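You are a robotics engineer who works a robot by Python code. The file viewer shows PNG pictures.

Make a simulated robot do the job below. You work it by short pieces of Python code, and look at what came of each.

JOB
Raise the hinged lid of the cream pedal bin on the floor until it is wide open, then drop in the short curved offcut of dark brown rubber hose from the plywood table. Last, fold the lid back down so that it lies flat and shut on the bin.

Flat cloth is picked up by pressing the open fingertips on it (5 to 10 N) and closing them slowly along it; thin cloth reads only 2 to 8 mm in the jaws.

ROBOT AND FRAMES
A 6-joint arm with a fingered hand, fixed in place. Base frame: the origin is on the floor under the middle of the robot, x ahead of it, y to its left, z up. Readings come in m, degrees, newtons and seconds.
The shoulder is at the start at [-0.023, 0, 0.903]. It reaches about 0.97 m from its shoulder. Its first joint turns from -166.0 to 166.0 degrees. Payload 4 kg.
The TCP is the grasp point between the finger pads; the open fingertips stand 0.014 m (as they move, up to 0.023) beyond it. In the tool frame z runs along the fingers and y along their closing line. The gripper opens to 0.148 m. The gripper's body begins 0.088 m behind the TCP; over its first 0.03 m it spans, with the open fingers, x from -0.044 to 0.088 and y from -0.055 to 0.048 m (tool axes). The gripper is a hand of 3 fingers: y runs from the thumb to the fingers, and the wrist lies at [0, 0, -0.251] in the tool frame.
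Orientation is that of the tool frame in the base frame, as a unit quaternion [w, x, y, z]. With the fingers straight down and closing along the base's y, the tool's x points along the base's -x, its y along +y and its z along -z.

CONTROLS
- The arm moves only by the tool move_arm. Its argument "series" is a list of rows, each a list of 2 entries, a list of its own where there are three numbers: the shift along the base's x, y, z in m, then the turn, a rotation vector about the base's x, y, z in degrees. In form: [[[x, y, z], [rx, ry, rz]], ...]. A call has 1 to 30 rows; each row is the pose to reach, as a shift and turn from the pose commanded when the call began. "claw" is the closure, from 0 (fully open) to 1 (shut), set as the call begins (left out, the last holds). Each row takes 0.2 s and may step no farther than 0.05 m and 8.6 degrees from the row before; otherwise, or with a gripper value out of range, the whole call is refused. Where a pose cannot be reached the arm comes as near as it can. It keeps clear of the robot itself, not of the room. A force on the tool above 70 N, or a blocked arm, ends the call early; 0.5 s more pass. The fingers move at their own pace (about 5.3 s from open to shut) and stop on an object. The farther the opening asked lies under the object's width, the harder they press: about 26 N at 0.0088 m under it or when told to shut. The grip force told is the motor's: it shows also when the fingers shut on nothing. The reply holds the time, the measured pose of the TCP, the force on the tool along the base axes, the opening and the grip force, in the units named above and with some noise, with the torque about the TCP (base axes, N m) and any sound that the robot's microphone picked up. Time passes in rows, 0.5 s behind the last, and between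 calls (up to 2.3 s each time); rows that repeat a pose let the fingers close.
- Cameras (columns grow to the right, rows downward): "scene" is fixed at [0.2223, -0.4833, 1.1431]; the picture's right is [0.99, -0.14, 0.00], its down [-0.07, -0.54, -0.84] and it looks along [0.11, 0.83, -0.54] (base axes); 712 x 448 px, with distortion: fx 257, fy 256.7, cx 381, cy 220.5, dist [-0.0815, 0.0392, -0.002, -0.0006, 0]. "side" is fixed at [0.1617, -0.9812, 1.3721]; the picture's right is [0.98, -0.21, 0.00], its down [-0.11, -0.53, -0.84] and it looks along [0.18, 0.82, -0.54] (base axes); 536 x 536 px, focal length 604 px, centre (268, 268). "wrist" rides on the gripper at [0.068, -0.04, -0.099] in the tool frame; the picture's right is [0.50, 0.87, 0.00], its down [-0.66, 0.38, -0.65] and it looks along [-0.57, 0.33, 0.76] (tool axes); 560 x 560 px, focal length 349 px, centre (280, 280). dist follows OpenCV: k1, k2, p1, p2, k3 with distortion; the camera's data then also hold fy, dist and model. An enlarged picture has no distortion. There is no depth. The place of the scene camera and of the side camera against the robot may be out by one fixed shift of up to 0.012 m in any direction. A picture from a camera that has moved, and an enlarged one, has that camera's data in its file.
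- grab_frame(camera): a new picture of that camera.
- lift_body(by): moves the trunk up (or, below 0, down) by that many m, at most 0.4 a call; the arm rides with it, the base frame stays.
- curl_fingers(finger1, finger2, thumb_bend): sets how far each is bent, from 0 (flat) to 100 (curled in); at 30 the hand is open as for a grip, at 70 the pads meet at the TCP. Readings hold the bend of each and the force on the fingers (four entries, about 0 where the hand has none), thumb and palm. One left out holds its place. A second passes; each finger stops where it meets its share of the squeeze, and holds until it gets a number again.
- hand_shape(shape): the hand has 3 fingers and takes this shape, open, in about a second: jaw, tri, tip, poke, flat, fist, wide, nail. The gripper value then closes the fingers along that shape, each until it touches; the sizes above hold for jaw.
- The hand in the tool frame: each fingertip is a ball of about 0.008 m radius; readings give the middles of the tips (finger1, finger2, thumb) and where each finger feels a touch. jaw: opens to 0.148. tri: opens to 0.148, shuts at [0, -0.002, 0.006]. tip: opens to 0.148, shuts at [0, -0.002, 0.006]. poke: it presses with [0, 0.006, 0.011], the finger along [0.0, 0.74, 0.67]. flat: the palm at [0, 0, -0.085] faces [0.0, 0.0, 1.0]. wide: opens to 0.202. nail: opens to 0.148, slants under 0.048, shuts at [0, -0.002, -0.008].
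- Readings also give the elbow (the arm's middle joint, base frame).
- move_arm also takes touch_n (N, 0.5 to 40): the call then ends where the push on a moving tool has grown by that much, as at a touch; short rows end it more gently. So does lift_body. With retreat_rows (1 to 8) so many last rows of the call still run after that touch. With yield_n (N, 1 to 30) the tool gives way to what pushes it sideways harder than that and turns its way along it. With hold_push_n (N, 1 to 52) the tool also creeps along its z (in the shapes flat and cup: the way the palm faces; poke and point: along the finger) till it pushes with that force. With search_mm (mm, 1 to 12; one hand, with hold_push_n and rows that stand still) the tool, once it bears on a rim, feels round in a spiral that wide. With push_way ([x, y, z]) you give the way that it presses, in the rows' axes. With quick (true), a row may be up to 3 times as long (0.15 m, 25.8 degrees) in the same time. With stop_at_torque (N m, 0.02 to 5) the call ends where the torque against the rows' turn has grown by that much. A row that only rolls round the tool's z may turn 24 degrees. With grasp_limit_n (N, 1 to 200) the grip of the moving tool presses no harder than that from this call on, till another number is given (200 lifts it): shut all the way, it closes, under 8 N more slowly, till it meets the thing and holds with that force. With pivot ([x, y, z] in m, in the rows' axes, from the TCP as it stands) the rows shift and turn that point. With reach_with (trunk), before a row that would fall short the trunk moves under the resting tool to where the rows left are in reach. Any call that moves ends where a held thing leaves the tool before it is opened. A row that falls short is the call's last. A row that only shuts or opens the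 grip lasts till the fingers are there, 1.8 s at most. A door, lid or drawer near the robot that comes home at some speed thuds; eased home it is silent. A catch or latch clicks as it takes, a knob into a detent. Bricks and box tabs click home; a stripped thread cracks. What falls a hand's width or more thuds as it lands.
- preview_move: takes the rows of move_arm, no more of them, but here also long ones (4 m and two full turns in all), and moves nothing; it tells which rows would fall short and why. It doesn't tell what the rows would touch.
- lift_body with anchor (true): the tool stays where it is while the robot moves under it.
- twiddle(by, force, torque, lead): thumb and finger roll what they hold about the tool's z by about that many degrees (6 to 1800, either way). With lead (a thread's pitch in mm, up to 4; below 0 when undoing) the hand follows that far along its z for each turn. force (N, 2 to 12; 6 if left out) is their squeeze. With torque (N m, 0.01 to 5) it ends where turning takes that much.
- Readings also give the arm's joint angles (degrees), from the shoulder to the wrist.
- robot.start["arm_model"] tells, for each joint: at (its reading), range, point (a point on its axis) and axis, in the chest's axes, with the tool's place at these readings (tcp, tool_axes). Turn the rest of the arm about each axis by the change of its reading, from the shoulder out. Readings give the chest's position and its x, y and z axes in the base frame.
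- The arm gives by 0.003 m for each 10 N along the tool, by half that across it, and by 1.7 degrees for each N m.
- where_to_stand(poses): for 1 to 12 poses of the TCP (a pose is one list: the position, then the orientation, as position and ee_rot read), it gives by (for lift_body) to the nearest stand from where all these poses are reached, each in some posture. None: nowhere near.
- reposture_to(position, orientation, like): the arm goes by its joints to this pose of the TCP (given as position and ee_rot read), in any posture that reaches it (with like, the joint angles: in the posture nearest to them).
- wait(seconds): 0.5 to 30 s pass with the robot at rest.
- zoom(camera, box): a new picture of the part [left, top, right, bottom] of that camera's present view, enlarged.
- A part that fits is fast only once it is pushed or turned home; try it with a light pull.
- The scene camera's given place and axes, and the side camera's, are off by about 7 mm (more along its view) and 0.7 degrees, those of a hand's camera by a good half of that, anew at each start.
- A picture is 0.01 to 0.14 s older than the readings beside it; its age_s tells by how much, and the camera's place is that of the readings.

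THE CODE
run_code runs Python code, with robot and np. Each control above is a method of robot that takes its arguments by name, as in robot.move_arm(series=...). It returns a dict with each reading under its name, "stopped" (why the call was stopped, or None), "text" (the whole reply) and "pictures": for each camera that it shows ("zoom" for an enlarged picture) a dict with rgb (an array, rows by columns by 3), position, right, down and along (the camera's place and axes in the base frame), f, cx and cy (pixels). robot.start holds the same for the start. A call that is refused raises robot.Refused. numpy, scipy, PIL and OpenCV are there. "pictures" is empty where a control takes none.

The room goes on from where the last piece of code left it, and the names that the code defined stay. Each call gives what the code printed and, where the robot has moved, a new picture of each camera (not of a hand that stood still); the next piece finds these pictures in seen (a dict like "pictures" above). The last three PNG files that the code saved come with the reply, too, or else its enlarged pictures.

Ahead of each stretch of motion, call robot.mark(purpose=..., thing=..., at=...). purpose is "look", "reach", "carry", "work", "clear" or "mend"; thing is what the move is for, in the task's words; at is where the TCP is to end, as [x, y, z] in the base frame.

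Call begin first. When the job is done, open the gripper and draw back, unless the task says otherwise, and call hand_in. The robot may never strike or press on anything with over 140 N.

Request:
begin()

```text
The code runs in /workdir/runs/start0.
time_s: 0.0
position: [0.4977, -0.2434, 1.0471]
ee_rot: [0.0, 0.0, 1.0, 0.0]
wrist_force: [-0.4, -0.6, -0.4]
moment: [-0.01, -0.05, -0.01]
grip_width: 0.1477
grip_force: 0.1
shape: jaw
bend: [30.0, 30.0, 30.0]
finger forces: [0.0, 0.1, 0.2, 0.0, 0.0, 0.1]
fingertips: [[0.0704, 0.0416, 0.0065], [-0.0715, 0.0412, 0.006], [-0.0003, -0.0816, 0.0059]]
joint angles: [30.5, 22.9, 0.0, 43.2, 7.0, 102.2, -118.3]
elbow: [0.2058, -0.0922, 1.185]
trunk travel left (down, up): [-0.058, 0.259]
chest position: [-0.0506, -0.0009, 0.9096]
chest axes: [[0.9724, -0.0002, -0.2334], [0.0002, 1.0, 0.0], [0.2334, 0.0, 0.9724]]
at 0 s; pictures: scene, wrist, side
```

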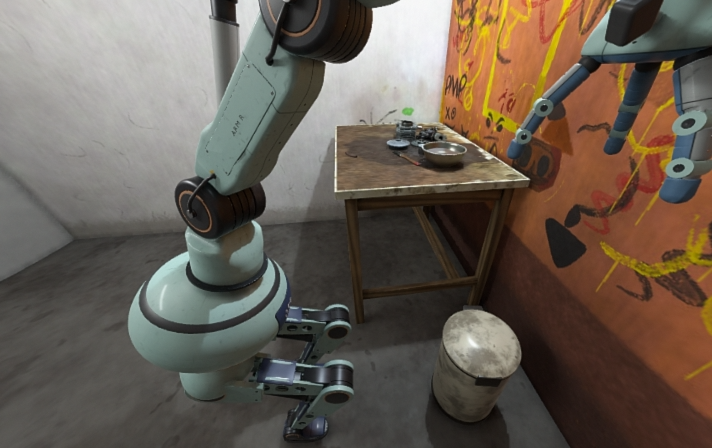

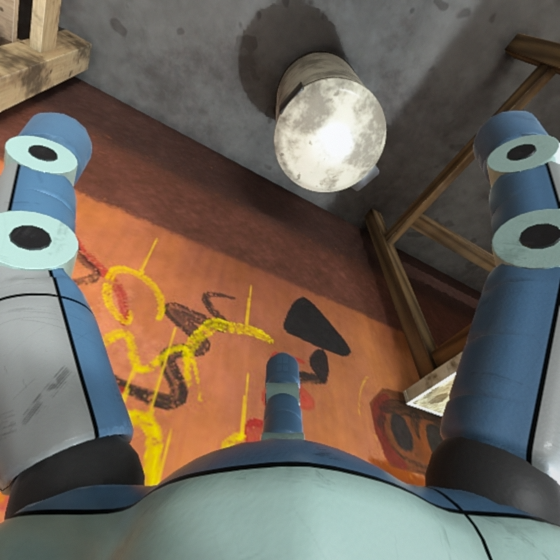

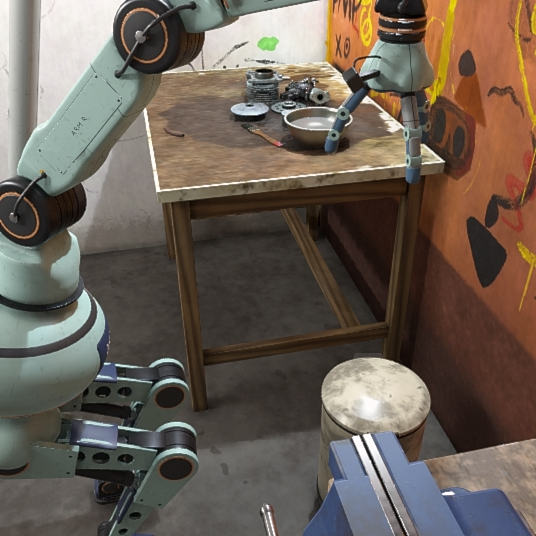

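```python
print(robot.start.keys())
print(robot.start['arm_model'])
for k,v in robot.start['pictures'].items(): print(k,{a:b for a,b in v.items() if a!='rgb'})
z1=robot.zoom(camera='scene',box=[410,290,550,430])
z2=robot.zoom(camera='side',box=[300,330,450,480])
z3=robot.zoom(camera='wrist',box=[250,40,410,200])
for z in (z1,z2,z3):
    v=z['pictures']['zoom'];print(v['rgb'].shape,{a:b for a,b in v.items() if a!='rgb'})
```

```text
dict_keys(['stopped', 'text', 'time_s', 'position', 'ee_rot', 'wrist_force', 'moment', 'grip_width', 'grip_force', 'shape', 'bend', 'finger forces', 'fingertips', 'joint angles', 'elbow', 'trunk travel left (down, up)', 'chest position', 'chest axes', 'pictures', 'arm_model'])
{'at': [30.49, 22.85, 0.0, 43.17, 6.97, 102.17, -118.3], 'range': [[-164.0, 164.0], [-84.0, 118.0], [0.0, 0.0], [2.0, 147.0], [-164.0, 164.0], [-115.0, 115.0], [-172.0, 172.0]], 'point': [[0.03, 0.0, -0.1675], [0.03, 0.0, 0.0], [0.0676, -0.0221, 0.1035], [0.1855, -0.0916, 0.3302], [0.2593, -0.135, 0.4099], [0.4443, -0.2439, 0.5054], [0.4607, -0.2439, 0.4374]], 'axis': [[0.0, 0.0, -1.0], [0.5073, 0.8617, 0.0], [0.0, 0.0, 0.0], [0.5073, 0.8617, 0.0], [0.7874, -0.4636, 0.4064], [0.4611, 0.8804, 0.1109], [0.234, 0.0, -0.9722]], 'slides': [False, False, False, False, False, False, False], 'tcp': [0.503, -0.2439, 0.2617], 'tool_axes': [[-0.9722, 0.0001, -0.234], [0.0001, 1.0, 0.0], [0.234, 0.0, -0.9722]]}
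scene {'position': array([ 0.2223, -0.4833,  1.1431]), 'right': array([ 0.9908, -0.1356,  0.    ]), 'down': array([-0.0735, -0.5371, -0.8403]), 'along': array([ 0.1139,  0.8325, -0.5421]), 'f': 257.0, 'cx': 381.0, 'cy': 220.5, 'fy': 256.7, 'dist': array([-0.0815,  0.0392, -0.002 , -0.0006,  0.    ]), 'model': 'radial', 'age_s': 0.081}
wrist {'position': array([ 0.4308, -0.2834,  1.1465]), 'right': array([-5.003e-01,  8.659e-01, -1.000e-04]), 'down': array([0.655 , 0.3785, 0.654 ]), 'along': array([ 0.5663,  0.3271, -0.7564]), 'f': 349.4, 'cx': 280.0, 'cy': 280.0, 'age_s': 0.021}
side {'position': array([ 0.1617, -0.9812,  1.3721]), 'right': array([ 0.9777, -0.2099,  0.    ]), 'down': array([-0.1139, -0.5305, -0.84  ]), 'along': array([ 0.1763,  0.8213, -0.5426]), 'f': 604.4, 'cx': 268.0, 'cy': 268.0, 'age_s': 0.092}
(449, 712, 3) {'position': array([ 0.2223, -0.4833,  1.1431]), 'right': array([ 0.9908, -0.1356,  0.    ]), 'down': array([-0.0735, -0.5371, -0.8403]), 'along': array([ 0.1139,  0.8325, -0.5421]), 'f': 768.2, 'cx': 47.3, 'cy': -209.8, 'age_s': 0.081}
(536, 536, 3) {'position': array([ 0.1617, -0.9812,  1.3721]), 'right': array([ 0.9777, -0.2099,  0.    ]), 'down': array([-0.1139, -0.5305, -0.84  ]), 'along': array([ 0.1763,  0.8213, -0.5426]), 'f': 2159.6, 'cx': -114.3, 'cy': -221.5, 'age_s': 0.092}
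(560, 560, 3) {'position': array([ 0.4308, -0.2834,  1.1465]), 'right': array([-5.003e-01,  8.659e-01, -1.000e-04]), 'down': array([0.655 , 0.3785, 0.654 ]), 'along': array([ 0.5663,  0.3271, -0.7564]), 'f': 1223.0, 'cx': 105.0, 'cy': 840.0, 'age_s': 0.021}
at 0 s; pictures: 002_zoom.png, 003_zoom.png, 004_zoom.png
```

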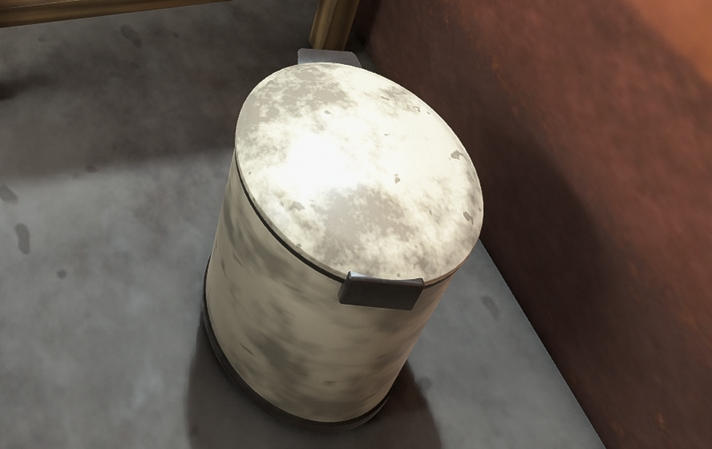

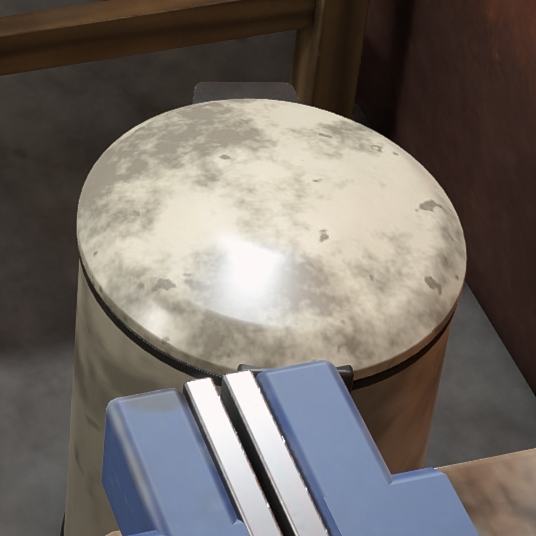

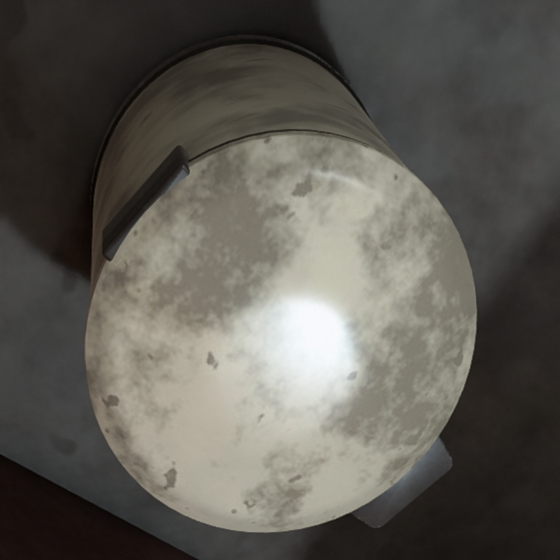

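```python
import cv2
from PIL import Image
from scipy.spatial.transform import Rotation as R
from scipy.optimize import least_squares
np.set_printoptions(precision=4,suppress=True)
def ray(c,u,v):
    if 'dist' in c:
        K=np.array([[c['f'],0,c['cx']],[0,c.get('fy',c['f']),c['cy']],[0,0,1]])
        x,y=cv2.undistortPoints(np.array([[[u,v]]],float),K,np.array(c['dist']))[0,0]
    else:
        x,y=(u-c['cx'])/c['f'],(v-c['cy'])/c['f']
    d=np.array(c['along'])+x*np.array(c['right'])+y*np.array(c['down'])
    return np.array(c['position']),d/np.linalg.norm(d)
def proj(c,P):
    P=np.atleast_2d(P)-c['position']
    x=P@c['right']/(P@c['along']);y=P@c['down']/(P@c['along'])
    if 'dist' in c:
        k1,k2,p1,p2,k3=c['dist'];r2=x*x+y*y;s=1+k1*r2+k2*r2*r2
        x,y=x*s+2*p1*x*y+p2*(r2+2*x*x),y*s+p1*(r2+2*y*y)+2*p2*x*y
    return np.stack([c['cx']+c['f']*x,c['cy']+c.get('fy',c['f'])*y],1)
def tri(*obs):
    A=np.zeros((3,3));b=np.zeros(3);rs=[ray(*o) for o in obs]
    for p,d in rs:
        M=np.eye(3)-np.outer(d,d);A+=M;b+=M@p
    X=np.linalg.solve(A,b)
    return X,[round(float(np.linalg.norm(np.cross(X-p,d))),4) for p,d in rs]
def onz(c,u,v,z):
    p,d=ray(c,u,v);return p+d*(z-p[2])/d[2]
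S1,D1,W1=[z['pictures']['zoom'] for z in (z1,z2,z3)]
print('tab L',tri((S1,299,49),(D1,196,83),(W1,453,463)))
print('tab R',tri((S1,354,52),(D1,292,83),(W1,378,528)))
print('spot',tri((S1,397,179),(D1,323,236),(W1,211,359)))
print('spot2',tri((S1,456,155),(D1,429,206),(W1,170,477)))
print('spot3',tri((S1,468,217),(D1,433,284),(W1,111,401)))
print('spot4',tri((S1,297,206),(D1,162,285),(W1,303,187)))
print('hingeL',tri((S1,349,273),(D1,240,366),(W1,188,168)))
print('hingeR',tri((S1,424,280),(D1,352,367),(W1,112,260)))
z4=robot.zoom(camera='side',box=[130,50,360,200])
z5=robot.zoom(camera='scene',box=[325,110,485,200])
z6=robot.zoom(camera='side',box=[135,95,225,185])
```

```text
tab L (array([0.6039, 0.0747, 0.3927]), [0.006, 0.0042, 0.0019])
tab R (array([0.6657, 0.0605, 0.3937]), [0.0055, 0.0051, 0.0016])
spot (array([ 0.6212, -0.1041,  0.4191]), [0.0057, 0.004, 0.0024])
spot2 (array([ 0.7002, -0.0831,  0.4079]), [0.0055, 0.0048, 0.0026])
spot3 (array([ 0.6792, -0.1391,  0.4007]), [0.0057, 0.0046, 0.003])
spot4 (array([ 0.5204, -0.1071,  0.402 ]), [0.0061, 0.0036, 0.0028])
hingeL (array([ 0.5481, -0.1657,  0.3885]), [0.0063, 0.0041, 0.0031])
hingeR (array([ 0.6125, -0.1791,  0.3873]), [0.0068, 0.0043, 0.0047])
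at 0 s; pictures: 005_zoom.png, 006_zoom.png, 007_zoom.png
```

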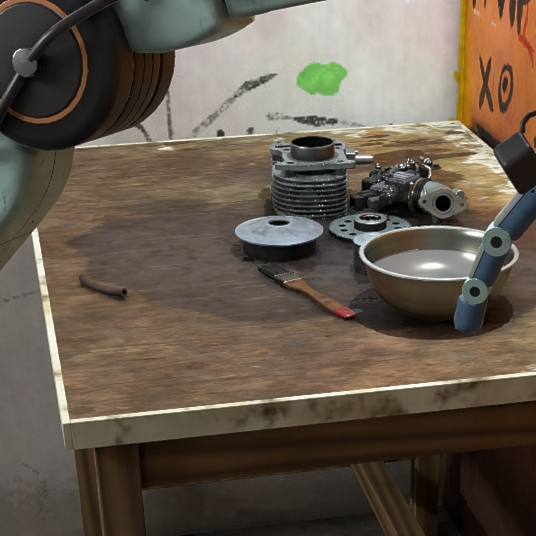

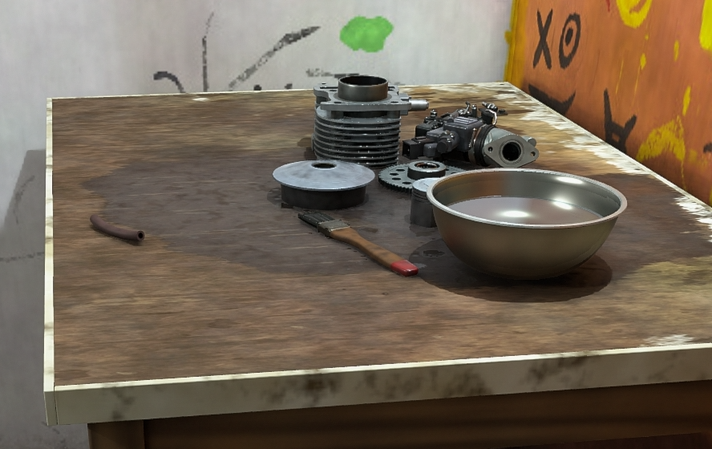

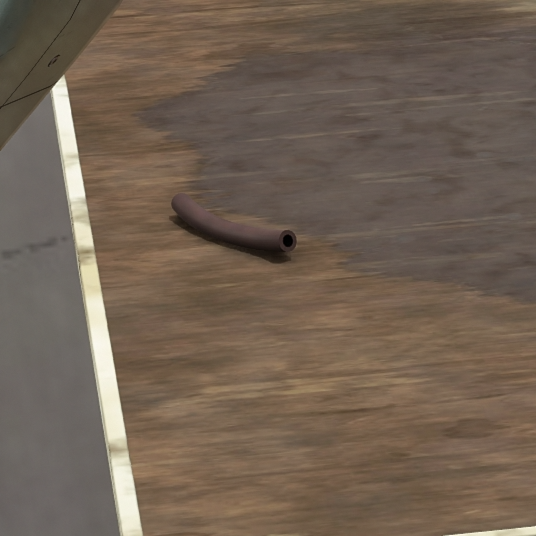

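```python
D4,S5,D6=[z['pictures']['zoom'] for z in (z4,z5,z6)]
print('table near-left top',tri((D4,62,420),(S5,45,388)))
print('table far-right',tri((D4,458,121),(S5,509,82)))
print('hose end near',tri((D6,288,240),(S5,140.5,235.5)))
print('hose end far',tri((D6,181,202),(S5,96,219)))
print('brush',tri((D4,347,315),(S5,406,269)))
z7=robot.zoom(camera='scene',box=[332,142,372,167])
z8=robot.zoom(camera='scene',box=[455,295,495,320])
z9=robot.zoom(camera='scene',box=[465,365,515,397])
```

```text
table near-left top (array([0.1767, 0.2384, 0.7968]), [0.0042, 0.0042])
table far-right (array([0.9346, 1.4537, 0.7318]), [0.0064, 0.0064])
hose end near (array([0.2717, 0.7211, 0.7384]), [0.0046, 0.0046])
hose end far (array([0.2243, 0.7774, 0.741 ]), [0.0046, 0.0046])
brush (array([0.5334, 0.5959, 0.7339]), [0.0044, 0.0044])
at 0 s; pictures: 008_zoom.png, 009_zoom.png, 010_zoom.png
```

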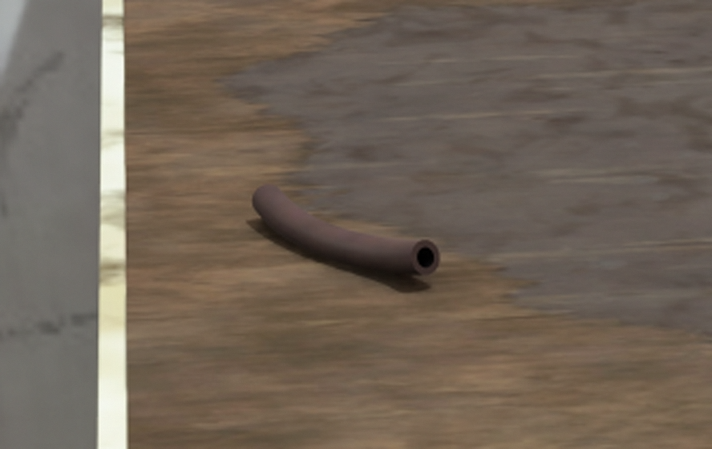

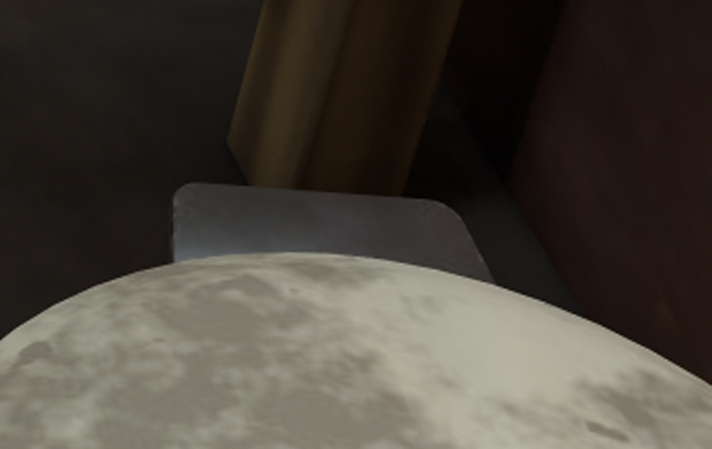

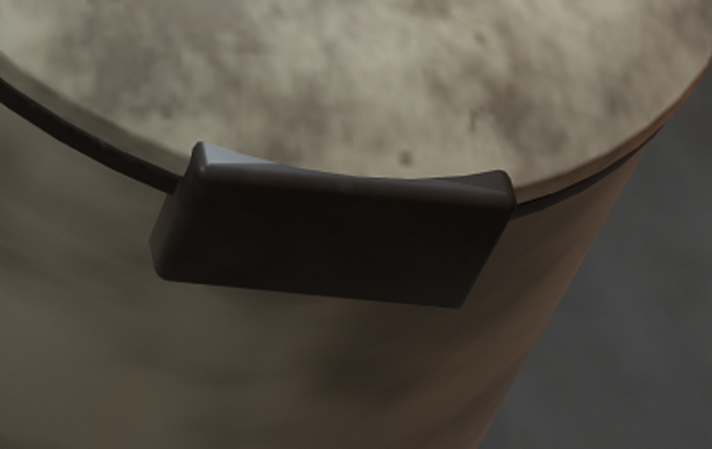

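```python
za=robot.zoom(camera='side',box=[140,140,460,460])
zb=robot.zoom(camera='scene',box=[240,160,560,448])
zc=robot.zoom(camera='wrist',box=[340,20,560,440])
Da,Sb,Wc=[z['pictures']['zoom'] for z in (za,zb,zc)]
```

```text
at 0 s; pictures: 011_zoom.png, 012_zoom.png, 013_zoom.png
```

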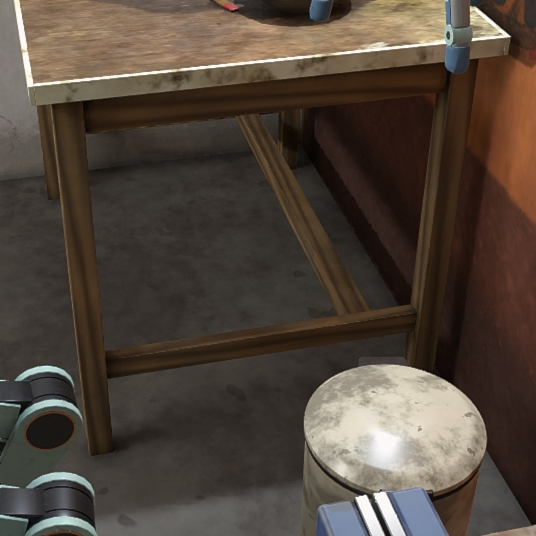

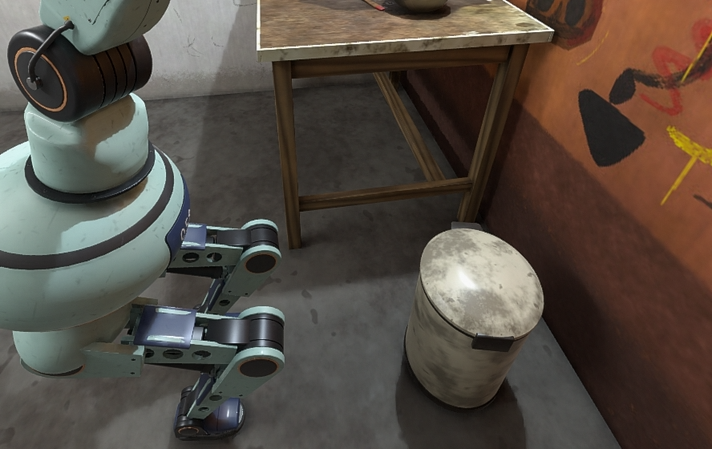

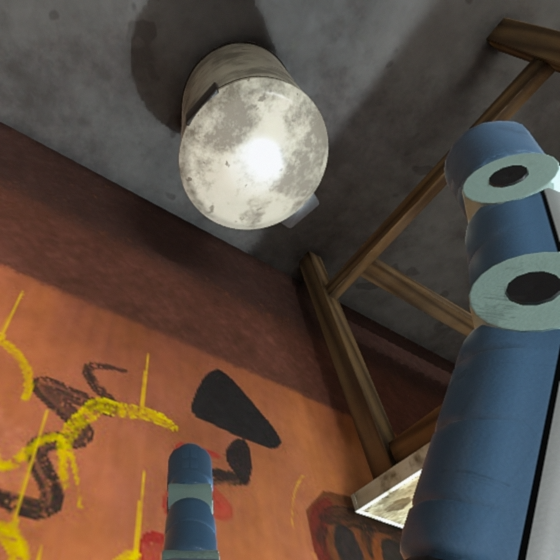

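```python
P0=robot.start['pictures']
print('table NR top',tri((Da,510,37),(Sb,553.5,30),(Wc,356,512)))
print('table NL top',tri((Da,27,86),(Sb,257,51)))
print('left foot',tri((Da,112,451),(Sb,301,246),(Wc,487,40)))
print('rail R top',tri((Da,417,313),(Sb,472,183)))
print('knee L',tri((Da,51,430),(Sb,260,263)))
print('knee R',tri((P0['side'],175,468),(Sb,258,367)))
print('wall base',onz(Sb,615,440,0),onz(Wc,0,122,0),onz(Wc,290,278,0))
def tips_w(r):
    Rm=R.from_quat(np.roll(r['ee_rot'],-1)).as_matrix()
    return np.array(r['position'])+np.array(r['fingertips'])@Rm.T
T=tips_w(robot.start);print(T)
zd=robot.zoom(camera='side',box=[315,75,445,205]);ze=robot.zoom(camera='scene',box=[495,90,712,226])
zf=robot.zoom(camera='side',box=[240,400,536,536])
Dd,Se,Df=[z['pictures']['zoom'] for z in (zd,ze,zf)]
print(proj(Dd,T),proj(Se,T),proj(P0['wrist'],T))
def draw(c,pts=None,lines=None,name='a.png',rad=3,scale=1):
    im=np.ascontiguousarray(c['rgb']).copy()
    if scale!=1: im=cv2.resize(im,None,fx=scale,fy=scale,interpolation=cv2.INTER_CUBIC)
    if pts is not None:
        for u,v in proj(c,pts)*scale: cv2.circle(im,(int(round(u)),int(round(v))),rad,(255,0,0),1)
    for L in (lines or []):
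        cv2.polylines(im,[np.round(proj(c,L)*scale).astype(np.int32)],False,(0,255,0),1)
    Image.fromarray(im).save(name)
draw(Dd,T,name='a.png');draw(Se,T,name='b.png');draw(P0['wrist'],T,name='c.png')
```

```text
table NR top (array([0.8583, 0.2581, 0.7885]), [0.0095, 0.0056, 0.0066])
table NL top (array([0.1758, 0.2411, 0.7923]), [0.0048, 0.0048])
left foot (array([0.2518, 0.3103, 0.0382]), [0.0043, 0.0068, 0.0041])
rail R top (array([0.7873, 0.2907, 0.2746]), [0.0078, 0.0078])
knee L (array([0.1519, 0.0114, 0.4082]), [0.0022, 0.0022])
knee R (array([ 0.1473, -0.1753,  0.397 ]), [0.0003, 0.0003])
wall base [ 0.9187 -0.2699  0.    ] [ 0.9131 -0.5     0.    ] [0.9131 0.3394 0.    ]
[[ 0.4273 -0.2018  1.0406]
 [ 0.5692 -0.2022  1.0411]
 [ 0.498  -0.325   1.0412]]
[[ 82.4106 320.706 ]
 [462.9836 287.9509]
 [418.3486 448.2975]] [[ 64.4264 220.6501]
 [391.2765 204.2276]
 [572.1936 355.167 ]] [[521.4152 144.4381]
 [282.0437 379.2502]
 [ 46.2842 143.7407]]
at 0 s; pictures: a.png, b.png, c.png
```

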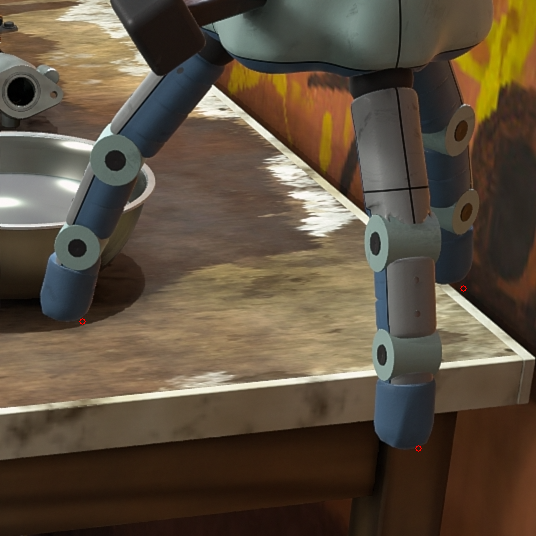

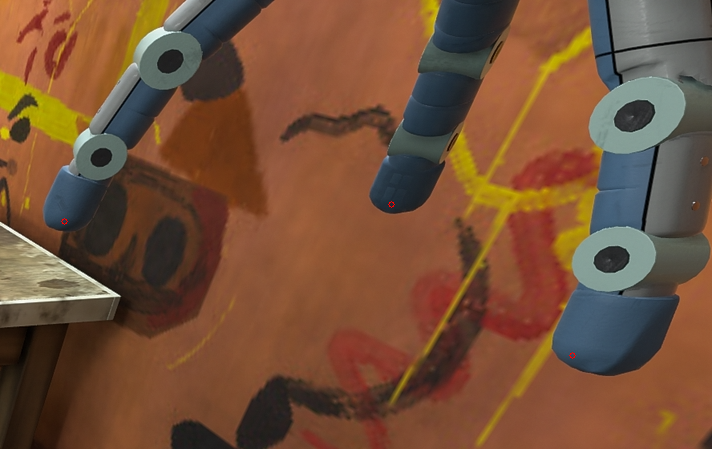

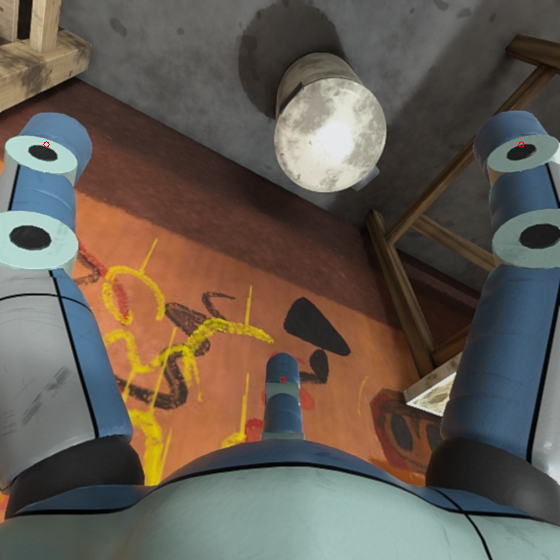

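```python
def Rof(r): return R.from_quat(np.roll(r['ee_rot'],-1)).as_matrix()
def corr(c,e):
    # e: shift (cam axes) and rotvec (cam axes)
    M=np.stack([c['right'],c['down'],c['along']],1)
    M2=M@R.from_rotvec(e[3:]).as_matrix()
    d=dict(c);d['position']=np.array(c['position'])+M@e[:3];d['right'],d['down'],d['along']=M2.T
    return d
S7=z7['pictures']['zoom']
OBS={ # name: list (camtype, pic, u, v, sigma px)
'spot':[(0,S1,397,179,1),(1,D1,323,236,1.5),(2,W1,211,359,1.5)],
'spot2':[(0,S1,456,155,1),(1,D1,429,206,1.5),(2,W1,170,477,1.5)],
'spot3':[(0,S1,468,217,1),(1,D1,433,284,1.5),(2,W1,111,401,1.5)],
'spot4':[(0,S1,297,206,1),(1,D1,162,285,1.5),(2,W1,303,187,1.5)],
'spot5':[(0,S1,327,112,1),(1,D1,225,157,1.5),(2,W1,352,375,1.5)],
'tabL':[(0,S1,299,49,2),(1,D1,196,83,3),(2,W1,453,463,3)],
'tabR':[(0,S1,354,52,2),(1,D1,292,83,3),(2,W1,378,528,3)],
'hingeL':[(0,S1,349,273,3),(1,D1,240,366,4),(2,W1,188,168,4)],
'hingeR':[(0,S1,424,280,3),(1,D1,352,367,4),(2,W1,112,260,4)],
'tNR':[(1,Da,510,37,1.5),(0,Sb,553.5,30,1.5),(2,Wc,356,512,2),(1,Dd,534,358,3),(0,Se,120,296,2)],
'tNL':[(1,D4,62,420,2),(0,S5,44,388,2)],
'tFR':[(1,D4,458,121,2),(0,S5,509,82,2)],
'hoseN':[(1,D6,288,240,1.5),(0,S7,425.5,257,2)],
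'hoseF':[(1,D6,181,203,3),(0,S7,266,199,4)],
'foot':[(1,Da,112,451,2),(0,Sb,301,246,2),(2,Wc,487,40,2)],
'green':[(1,D4,322,78,2),(0,S5,366,34,2)],
'blk':[(0,Sb,611,130,3),(2,Wc,231,409,3),(1,P0['side'],485,251,2)],
}
TIPOBS=[(1,Dd,T[0],66,299,4),(1,Dd,T[1],452,264,4),(1,Dd,T[2],403,425,4),
 (0,Se,T[0],64,213,4),(0,Se,T[1],394,194,4),(0,Se,T[2],594,343,8),(2,P0['wrist'],T[1],282,368,3)]
def ba(OBS,TIPOBS,extra=None):
    names=list(OBS)
    X0=[tri(*[(o[1],o[2],o[3]) for o in OBS[n]])[0] for n in names]
    def un(x): return x[:18].reshape(3,6),dict(zip(names,x[18:].reshape(-1,3)))
    def res(x):
        E,P=un(x);r=[]
        for n in names:
            for t,c,u,v,s in OBS[n]: r+=list((proj(corr(c,E[t]),P[n])[0]-[u,v])/s)
        for t,c,X,u,v,s in TIPOBS: r+=list((proj(corr(c,E[t]),X)[0]-[u,v])/s)
        for t,(sp,sr) in enumerate([(.008,.6),(.008,.6),(.003,.35)]):
            r+=list(E[t,:3]/sp)+list(np.degrees(E[t,3:])/sr)
        r+=[(P['tNR'][2]-P['tNL'][2])/.001,(P['tFR'][2]-P['tNL'][2])/.001,(P['hoseN'][2]-P['tNL'][2]-.008)/.002,(P['hoseF'][2]-P['tNL'][2]-.008)/.002,P['foot'][2]/.002]
        if extra: r+=extra(P)
        return np.array(r)
    s=least_squares(res,np.r_[np.zeros(18),np.ravel(X0)],loss='soft_l1',x_scale=.01)
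    E,P=un(s.x);print('cost',s.cost,'max',np.abs(s.fun).max())
    print(np.c_[E[:,:3],np.degrees(E[:,3:])])
    for n in names: print(n,P[n])
    return E,P
E,PT=ba(OBS,TIPOBS)
Image.fromarray(Df['rgb']).save('a.png')
```

```text
cost 7.0681388659455955 max 1.5265231624474804
[[ 0.0034  0.0014  0.0091  0.1354  0.1941  0.1863]
 [ 0.0045  0.0012  0.0001 -0.3627 -0.0216  0.3683]
 [-0.0001  0.0034 -0.0046 -0.2625 -0.0949 -0.0749]]
spot [ 0.6326 -0.0941  0.3957]
spot2 [ 0.7149 -0.0716  0.382 ]
spot3 [ 0.6922 -0.1302  0.3767]
spot4 [ 0.5288 -0.098   0.3803]
spot5 [ 0.5974 -0.0132  0.3951]
tabL [0.6173 0.0933 0.3635]
tabR [0.6817 0.0794 0.3632]
hingeL [ 0.5564 -0.1585  0.3675]
hingeR [ 0.6226 -0.1724  0.3655]
tNR [0.8915 0.2967 0.7643]
tNL [0.1812 0.2956 0.7643]
tFR [0.8833 1.2743 0.7643]
hoseN [0.2731 0.6072 0.7725]
hoseF [0.2288 0.6669 0.7724]
foot [0.2546 0.3355 0.0001]
green [0.676  1.3699 0.8225]
blk [0.9019 0.0684 0.6394]
at 0 s; pictures: a.png
```

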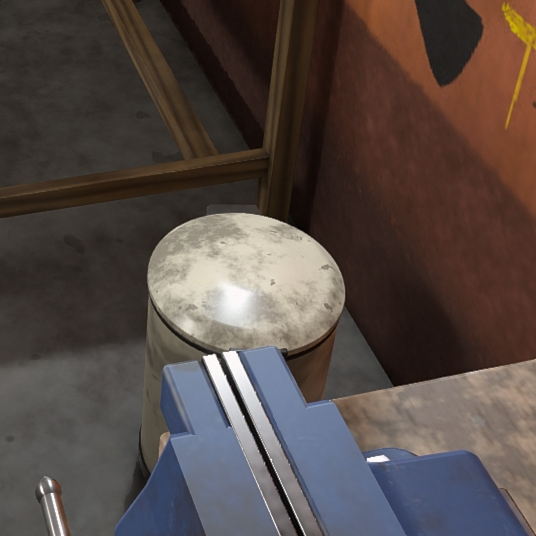

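```python
S1c,D1c,W1c=corr(S1,E[0]),corr(D1,E[1]),corr(W1,E[2])
Dfc=corr(Df,E[1])
for z in (.75,.85,.95): print('bench edge',z,onz(Dfc,333,400,z),onz(Dfc,535,361,z))
print('vise',onz(Dfc,275,347,1.0),onz(Dfc,165,365,1.0))
print('bench foot',onz(corr(P0['wrist'],E[2]),90,68,0),onz(corr(P0['wrist'],E[2]),0,113,0))
rim=[(85,350),(110,455),(180,515),(270,532),(350,514),(440,437),(477,320),(455,225),(400,163),(300,133)]
Q=np.array([onz(W1c,u,v,.366) for u,v in rim])
def circ(Q):
    s=least_squares(lambda x:np.linalg.norm(Q[:,:2]-x[:2],axis=1)-x[2],[.6,0,.1]);return s.x,s.fun
print(circ(Q))
for n,(u,v) in dict(tabL=(455,463),tabR=(377,530),tabLb=(440,437),tabRb=(352,514),h1=(181,146),h2=(103,235),h3=(189,168),h4=(110,261)).items(): print(n,onz(W1c,u,v,.364))
(cx,cy,rr),_=circ(Q)
a=np.linspace(0,2*np.pi,100)
C=np.c_[cx+rr*np.cos(a),cy+rr*np.sin(a),0*a+.366];C0=C*[1,1,0]
draw(S1c,lines=[C,C0],name='a.png');draw(D1c,lines=[C,C0],name='b.png');draw(W1c,lines=[C,C0],name='c.png')
AM=robot.start['arm_model']
def fk(q,r=None,full=False):
    r=r or robot.start
    Rm=np.eye(3);t=np.zeros(3);pts=[]
    for i in range(7):
        p=np.array(AM['point'][i]);pts.append(Rm@p+t)
        if i==2: continue
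        Ri=R.from_rotvec(np.array(AM['axis'][i])*np.radians(q[i]-AM['at'][i])).as_matrix()
        t=Rm@(p-Ri@p)+t;Rm=Rm@Ri
    Cx=np.array(r['chest axes']).T;cp=np.array(r['chest position'])
    pos=Cx@(Rm@np.array(AM['tcp'])+t)+cp;ori=Cx@Rm@np.array(AM['tool_axes']).T
    if full: return pos,ori,np.array(pts)@Cx.T+cp
    return pos,ori
print(fk(robot.start['joint angles'],full=True))
```

```text
bench edge 0.75 [ 0.4615 -0.532   0.75  ] [ 0.6179 -0.5315  0.75  ]
bench edge 0.85 [ 0.4139 -0.6046  0.85  ] [ 0.5452 -0.6042  0.85  ]
bench edge 0.95 [ 0.3664 -0.6772  0.95  ] [ 0.4724 -0.6768  0.95  ]
vise [ 0.3299 -0.6815  1.    ] [ 0.28   -0.6806  1.    ]
bench foot [ 0.8776 -0.657   0.    ] [ 1.1434 -0.8753  0.    ]
(array([ 0.6169, -0.0512,  0.1237]), array([-0.0013,  0.0017,  0.0002, -0.0013,  0.0003,  0.0005, -0.0003,
       -0.0001,  0.0003,  0.0001]))
tabL [0.6167 0.0942 0.364 ]
tabR [0.6819 0.0795 0.364 ]
tabLb [0.6078 0.0736 0.364 ]
tabRb [0.6811 0.0569 0.364 ]
h1 [ 0.5489 -0.1671  0.364 ]
h2 [ 0.6121 -0.1822  0.364 ]
h3 [ 0.5561 -0.1571  0.364 ]
h4 [ 0.6226 -0.1712  0.364 ]
(array([ 0.4995, -0.2449,  1.046 ]), array([[-1.    ,  0.0005, -0.0008],
       [ 0.0005,  1.    ,  0.0013],
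       [ 0.0008,  0.0013, -1.    ]]), array([[-0.0605, -0.0009,  0.7397],
       [-0.0214, -0.0009,  0.9026],
       [ 0.0393, -0.0231,  0.9944],
       [ 0.207 , -0.0927,  1.1872],
       [ 0.2974, -0.1362,  1.2473],
       [ 0.4996, -0.2452,  1.2967],
       [ 0.4996, -0.2451,  1.2267]]))
at 0 s; pictures: a.png, b.png, c.png
```

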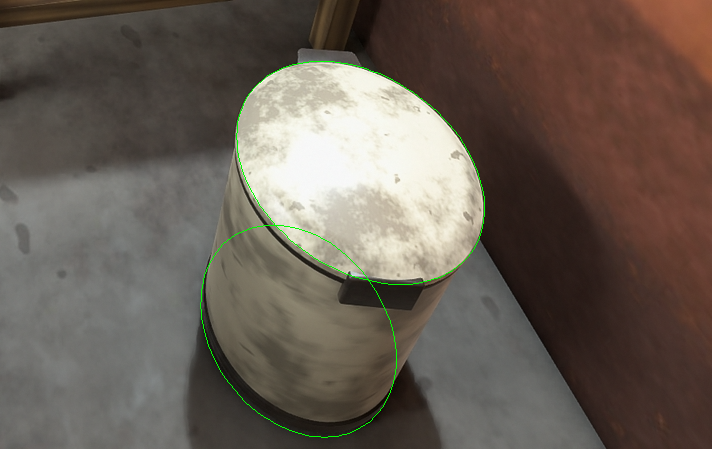

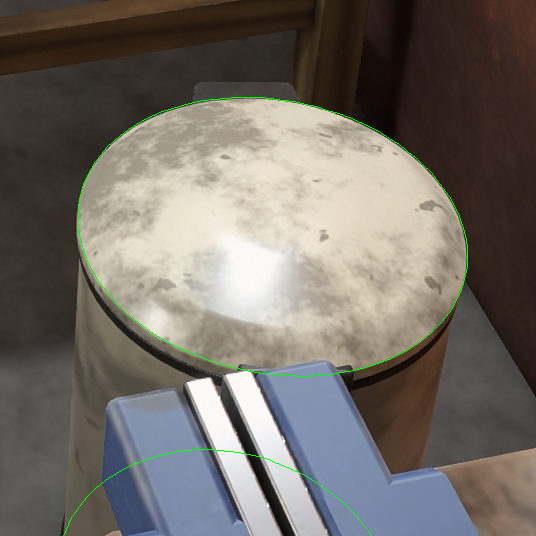

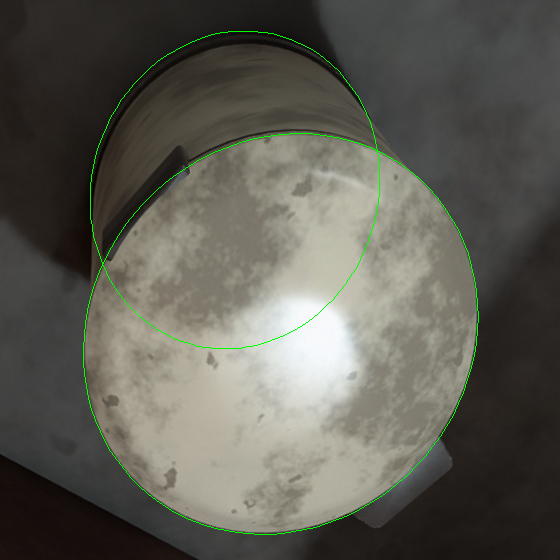

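```python
LO,HI=np.array(AM['range']).T
IDX=[0,1,3,4,5,6]
def ik(p,Rm,q0,r=None):
    q0=np.array(q0,float)
    def f(x):
        q=np.zeros(7);q[IDX]=x;pp,oo=fk(q,r)
        return np.r_[(pp-p)*100,R.from_matrix(oo@Rm.T).as_rotvec()*20]
    s=least_squares(f,np.clip(q0[IDX],LO[IDX]+.01,HI[IDX]-.01),bounds=(LO[IDX],HI[IDX]))
    q=np.zeros(7);q[IDX]=s.x
    return q,np.linalg.norm(s.fun)
Z=np.array([0,0,1.])
BIN=dict(c=np.array([.6169,-.0512,0]),yaw=13.2,zu=.359,edge=.1417,hr=.125,hz=.360)
def axes_bin():
    y=np.radians(BIN['yaw']);return np.array([np.cos(y),-np.sin(y),0]),np.array([np.sin(y),np.cos(y),0])
def lidpt(th,aa,uu,zz):
    a,u=axes_bin();H=BIN['c']-BIN['hr']*u+BIN['hz']*Z
    return H+R.from_rotvec(a*np.radians(th)).apply(BIN['c']+aa*a+uu*u+zz*Z-H)
def lidori(th,al,be):
    a,u=axes_bin();al,be=np.radians([al,be])
    h=np.cos(be)*a-np.sin(be)*u
    z=np.cos(al)*h-np.sin(al)*Z;y=np.sin(al)*h+np.cos(al)*Z
    return R.from_rotvec(a*np.radians(th)).as_matrix()@np.stack([np.cross(y,z),y,z],1)
def lidpose(th,al,be,aa,inset,drop,thumb):
    Rm=lidori(th,al,be)
    return lidpt(th,aa,BIN['edge']-inset,BIN['zu']-.008-drop)-Rm@thumb,Rm
thumb=np.array([0,-.025,.012])
def sm(t): return t*t*(3-2*t)
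from scipy.spatial.transform import Slerp
def slerp(R0,R1,t): return R.from_rotvec(R.from_matrix(R1@R0.T).as_rotvec()*t).as_matrix()@R0
p0=np.array(robot.start['position']);R0=Rof(robot.start)
for al,be in [(20,28),(25,30)]:
    pg,Rg=lidpose(0,al,be,-.018,.010,.006,thumb)
    print('grasp',pg,'turn',np.degrees(R.from_matrix(Rg@R0.T).as_rotvec()))
    q=np.array(robot.start['joint angles'])
    pp=pg-.06*Rg[:,2]
    for t in np.linspace(0,1,11):
        q,e=ik(p0+(pp-p0)*t,slerp(R0,Rg,t),q);pts=fk(q,full=True)[2];print(round(t,1),q.round(0),round(e,2),pts[3].round(2),pts[5].round(2))
    for th in range(0,111,10):
        s=min(th/100,1)
        p,Rm=lidpose(th,al*(1-s)-5*s,be+(85-be)*s,-.018*(1-s),.012,0,thumb)
        q,e=ik(p,Rm,q);pts=fk(q,full=True)[2];print(th,p.round(3),q.round(0),round(e,2),pts[3].round(2),pts[5].round(2))
```

```text
grasp [0.6274 0.0829 0.3726] turn [  35.3635  -77.9585 -111.3363]
0.0 [  30.   22.    0.   44.    7.  102. -118.] 0.0 [ 0.2  -0.09  1.19] [ 0.5  -0.24  1.3 ]
0.1 [  28.   13.    0.   71.   13.   79. -108.] 0.0 [ 0.16 -0.06  1.23] [ 0.47 -0.22  1.23]
0.2 [  25.    8.    0.   90.   19.   57. -100.] 0.0 [ 0.14 -0.04  1.24] [ 0.44 -0.19  1.16]
0.3 [ 21.   6.   0. 106.  28.  35. -96.] 0.0 [ 0.14 -0.03  1.24] [ 0.42 -0.15  1.08]
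0.4 [  15.    9.    0.  118.   58.   14. -111.] 0.0 [ 0.15 -0.03  1.23] [ 0.39 -0.1   0.99]
0.5 [  7.  17.   0. 125.  -9. -16. -28.] 0.0 [ 0.2  -0.02  1.21] [ 0.38 -0.05  0.91]
0.6 [ -2.  29.   0. 126.  17. -37. -35.] 0.0 [0.26 0.01 1.15] [0.37 0.01 0.82]
0.7 [-10.  43.   0. 120.  31. -53. -28.] 0.0 [0.31 0.05 1.08] [0.36 0.07 0.73]
0.8 [-18.  58.   0. 107.  45. -62. -21.] 0.0 [0.33 0.1  0.99] [0.37 0.14 0.65]
0.9 [-24.  73.   0.  88.  60. -67. -18.] 0.0 [0.32 0.15 0.9 ] [0.38 0.21 0.56]
1.0 [-28.  90.   0.  59.  75. -70. -21.] 0.0 [0.29 0.18 0.79] [0.41 0.28 0.48]
0 [0.627 0.081 0.379] [-23.  94.   0.  50.  73. -66. -26.] 0.0 [0.3  0.14 0.76] [0.45 0.24 0.46]
10 [0.626 0.075 0.423] [-23.  84.   0.  61.  75. -65. -16.] 0.0 [0.32 0.15 0.82] [0.46 0.23 0.52]
20 [0.624 0.061 0.465] [-22.  74.   0.  71.  79. -62.  -8.] 0.0 [0.33 0.14 0.88] [0.47 0.22 0.58]
30 [0.621 0.041 0.505] [-20.  65.   0.  80.  82. -56.  -2.] 0.0 [0.33 0.12 0.94] [0.48 0.2  0.64]
40 [0.616 0.014 0.541] [-17.  57.   0.  87.  86. -50.  -0.] 0.0 [0.33 0.1  1.  ] [0.49 0.16 0.7 ]
50 [ 0.61  -0.019  0.572] [-12.  49.   0.  92.  92. -41.  -2.] 0.0 [0.32 0.06 1.04] [0.5  0.12 0.75]
60 [ 0.604 -0.056  0.597] [ -6.  43.   0.  94. 103. -32. -11.] 0.0 [0.31 0.03 1.08] [0.51 0.06 0.8 ]
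70 [ 0.596 -0.098  0.614] [  1.  39.   0.  94. 124. -25. -32.] 0.0 [ 0.3 -0.   1.1] [ 0.52 -0.01  0.84]
80 [ 0.589 -0.142  0.625] [  9.  37.   0.  91. 158. -24. -67.] 0.0 [ 0.29 -0.04  1.11] [ 0.53 -0.08  0.86]
90 [ 0.581 -0.187  0.628] [ 13.  38.   0.  89. 164. -27. -75.] 2.88 [ 0.29 -0.06  1.11] [ 0.53 -0.13  0.87]
100 [ 0.573 -0.232  0.622] [ 16.  41.   0.  85. 164. -31. -78.] 6.44 [ 0.29 -0.08  1.09] [ 0.54 -0.16  0.86]
110 [ 0.563 -0.276  0.607] [ 20.  42.   0.  87. 164. -25. -79.] 10.11 [ 0.29 -0.1   1.09] [ 0.52 -0.2   0.84]
grasp [0.6292 0.0813 0.3727] turn [  31.9007  -73.7181 -115.7142]
0.0 [  30.   22.    0.   44.    7.  102. -118.] 0.0 [ 0.2  -0.09  1.19] [ 0.5  -0.24  1.3 ]
0.1 [  28.   13.    0.   71.   12.   79. -107.] 0.0 [ 0.16 -0.06  1.22] [ 0.47 -0.22  1.23]
0.2 [ 25.   8.   0.  89.  17.  58. -98.] 0.0 [ 0.14 -0.04  1.24] [ 0.45 -0.19  1.16]
0.3 [ 20.   7.   0. 104.  24.  37. -91.] 0.0 [ 0.14 -0.03  1.24] [ 0.42 -0.14  1.08]
0.4 [ 14.   9.   0. 116.  41.  15. -93.] 0.0 [ 0.16 -0.02  1.23] [ 0.4 -0.1  1. ]
0.5 [  6.  16.   0. 123.  -4. -11. -31.] 0.0 [ 0.2  -0.02  1.21] [ 0.39 -0.04  0.92]
0.6 [ -2.  28.   0. 124.  22. -31. -38.] 0.0 [0.25 0.01 1.16] [0.38 0.01 0.83]
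0.7 [-10.  41.   0. 118.  35. -47. -31.] 0.0 [0.3  0.05 1.09] [0.38 0.08 0.75]
0.8 [-18.  55.   0. 106.  49. -56. -24.] 0.0 [0.33 0.1  1.01] [0.39 0.14 0.67]
0.9 [-23.  70.   0.  88.  64. -61. -20.] 0.0 [0.33 0.14 0.92] [0.4  0.21 0.58]
1.0 [-28.  86.   0.  61.  79. -65. -24.] 0.0 [0.3  0.17 0.81] [0.42 0.27 0.5 ]
0 [0.629 0.079 0.379] [-23.  91.   0.  51.  77. -62. -29.] 0.0 [0.3  0.14 0.78] [0.46 0.23 0.48]
10 [0.628 0.073 0.423] [-22.  81.   0.  63.  79. -60. -18.] 0.0 [0.32 0.14 0.84] [0.47 0.23 0.54]
20 [0.626 0.06  0.465] [-21.  72.   0.  73.  81. -57. -10.] 0.0 [0.33 0.13 0.9 ] [0.48 0.22 0.6 ]
30 [0.622 0.039 0.505] [-19.  64.   0.  81.  84. -52.  -4.] 0.0 [0.33 0.11 0.95] [0.49 0.19 0.65]
40 [0.617 0.013 0.541] [-16.  55.   0.  87.  88. -46.  -2.] 0.0 [0.33 0.09 1.01] [0.5  0.16 0.71]
50 [ 0.611 -0.02   0.571] [-11.  48.   0.  92.  94. -38.  -4.] 0.0 [0.32 0.06 1.05] [0.5  0.11 0.76]
60 [ 0.604 -0.057  0.596] [ -5.  42.   0.  94. 106. -30. -14.] 0.0 [0.31 0.03 1.08] [0.51 0.05 0.8 ]
70 [ 0.596 -0.098  0.614] [  2.  38.   0.  94. 128. -24. -37.] 0.0 [ 0.3  -0.01  1.1 ] [ 0.52 -0.02  0.84]
80 [ 0.589 -0.142  0.625] [  9.  37.   0.  91. 161. -24. -71.] 0.0 [ 0.29 -0.04  1.11] [ 0.53 -0.09  0.86]
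90 [ 0.581 -0.187  0.627] [ 13.  38.   0.  89. 164. -27. -75.] 3.06 [ 0.29 -0.06  1.11] [ 0.53 -0.13  0.87]
100 [ 0.573 -0.232  0.622] [ 16.  41.   0.  85. 164. -31. -78.] 6.44 [ 0.29 -0.08  1.09] [ 0.54 -0.16  0.86]
110 [ 0.563 -0.276  0.607] [ 20.  42.   0.  87. 164. -25. -79.] 10.11 [ 0.29 -0.1   1.09] [ 0.52 -0.2   0.84]
at 0 s; pictures: none, as the robot has not moved
```

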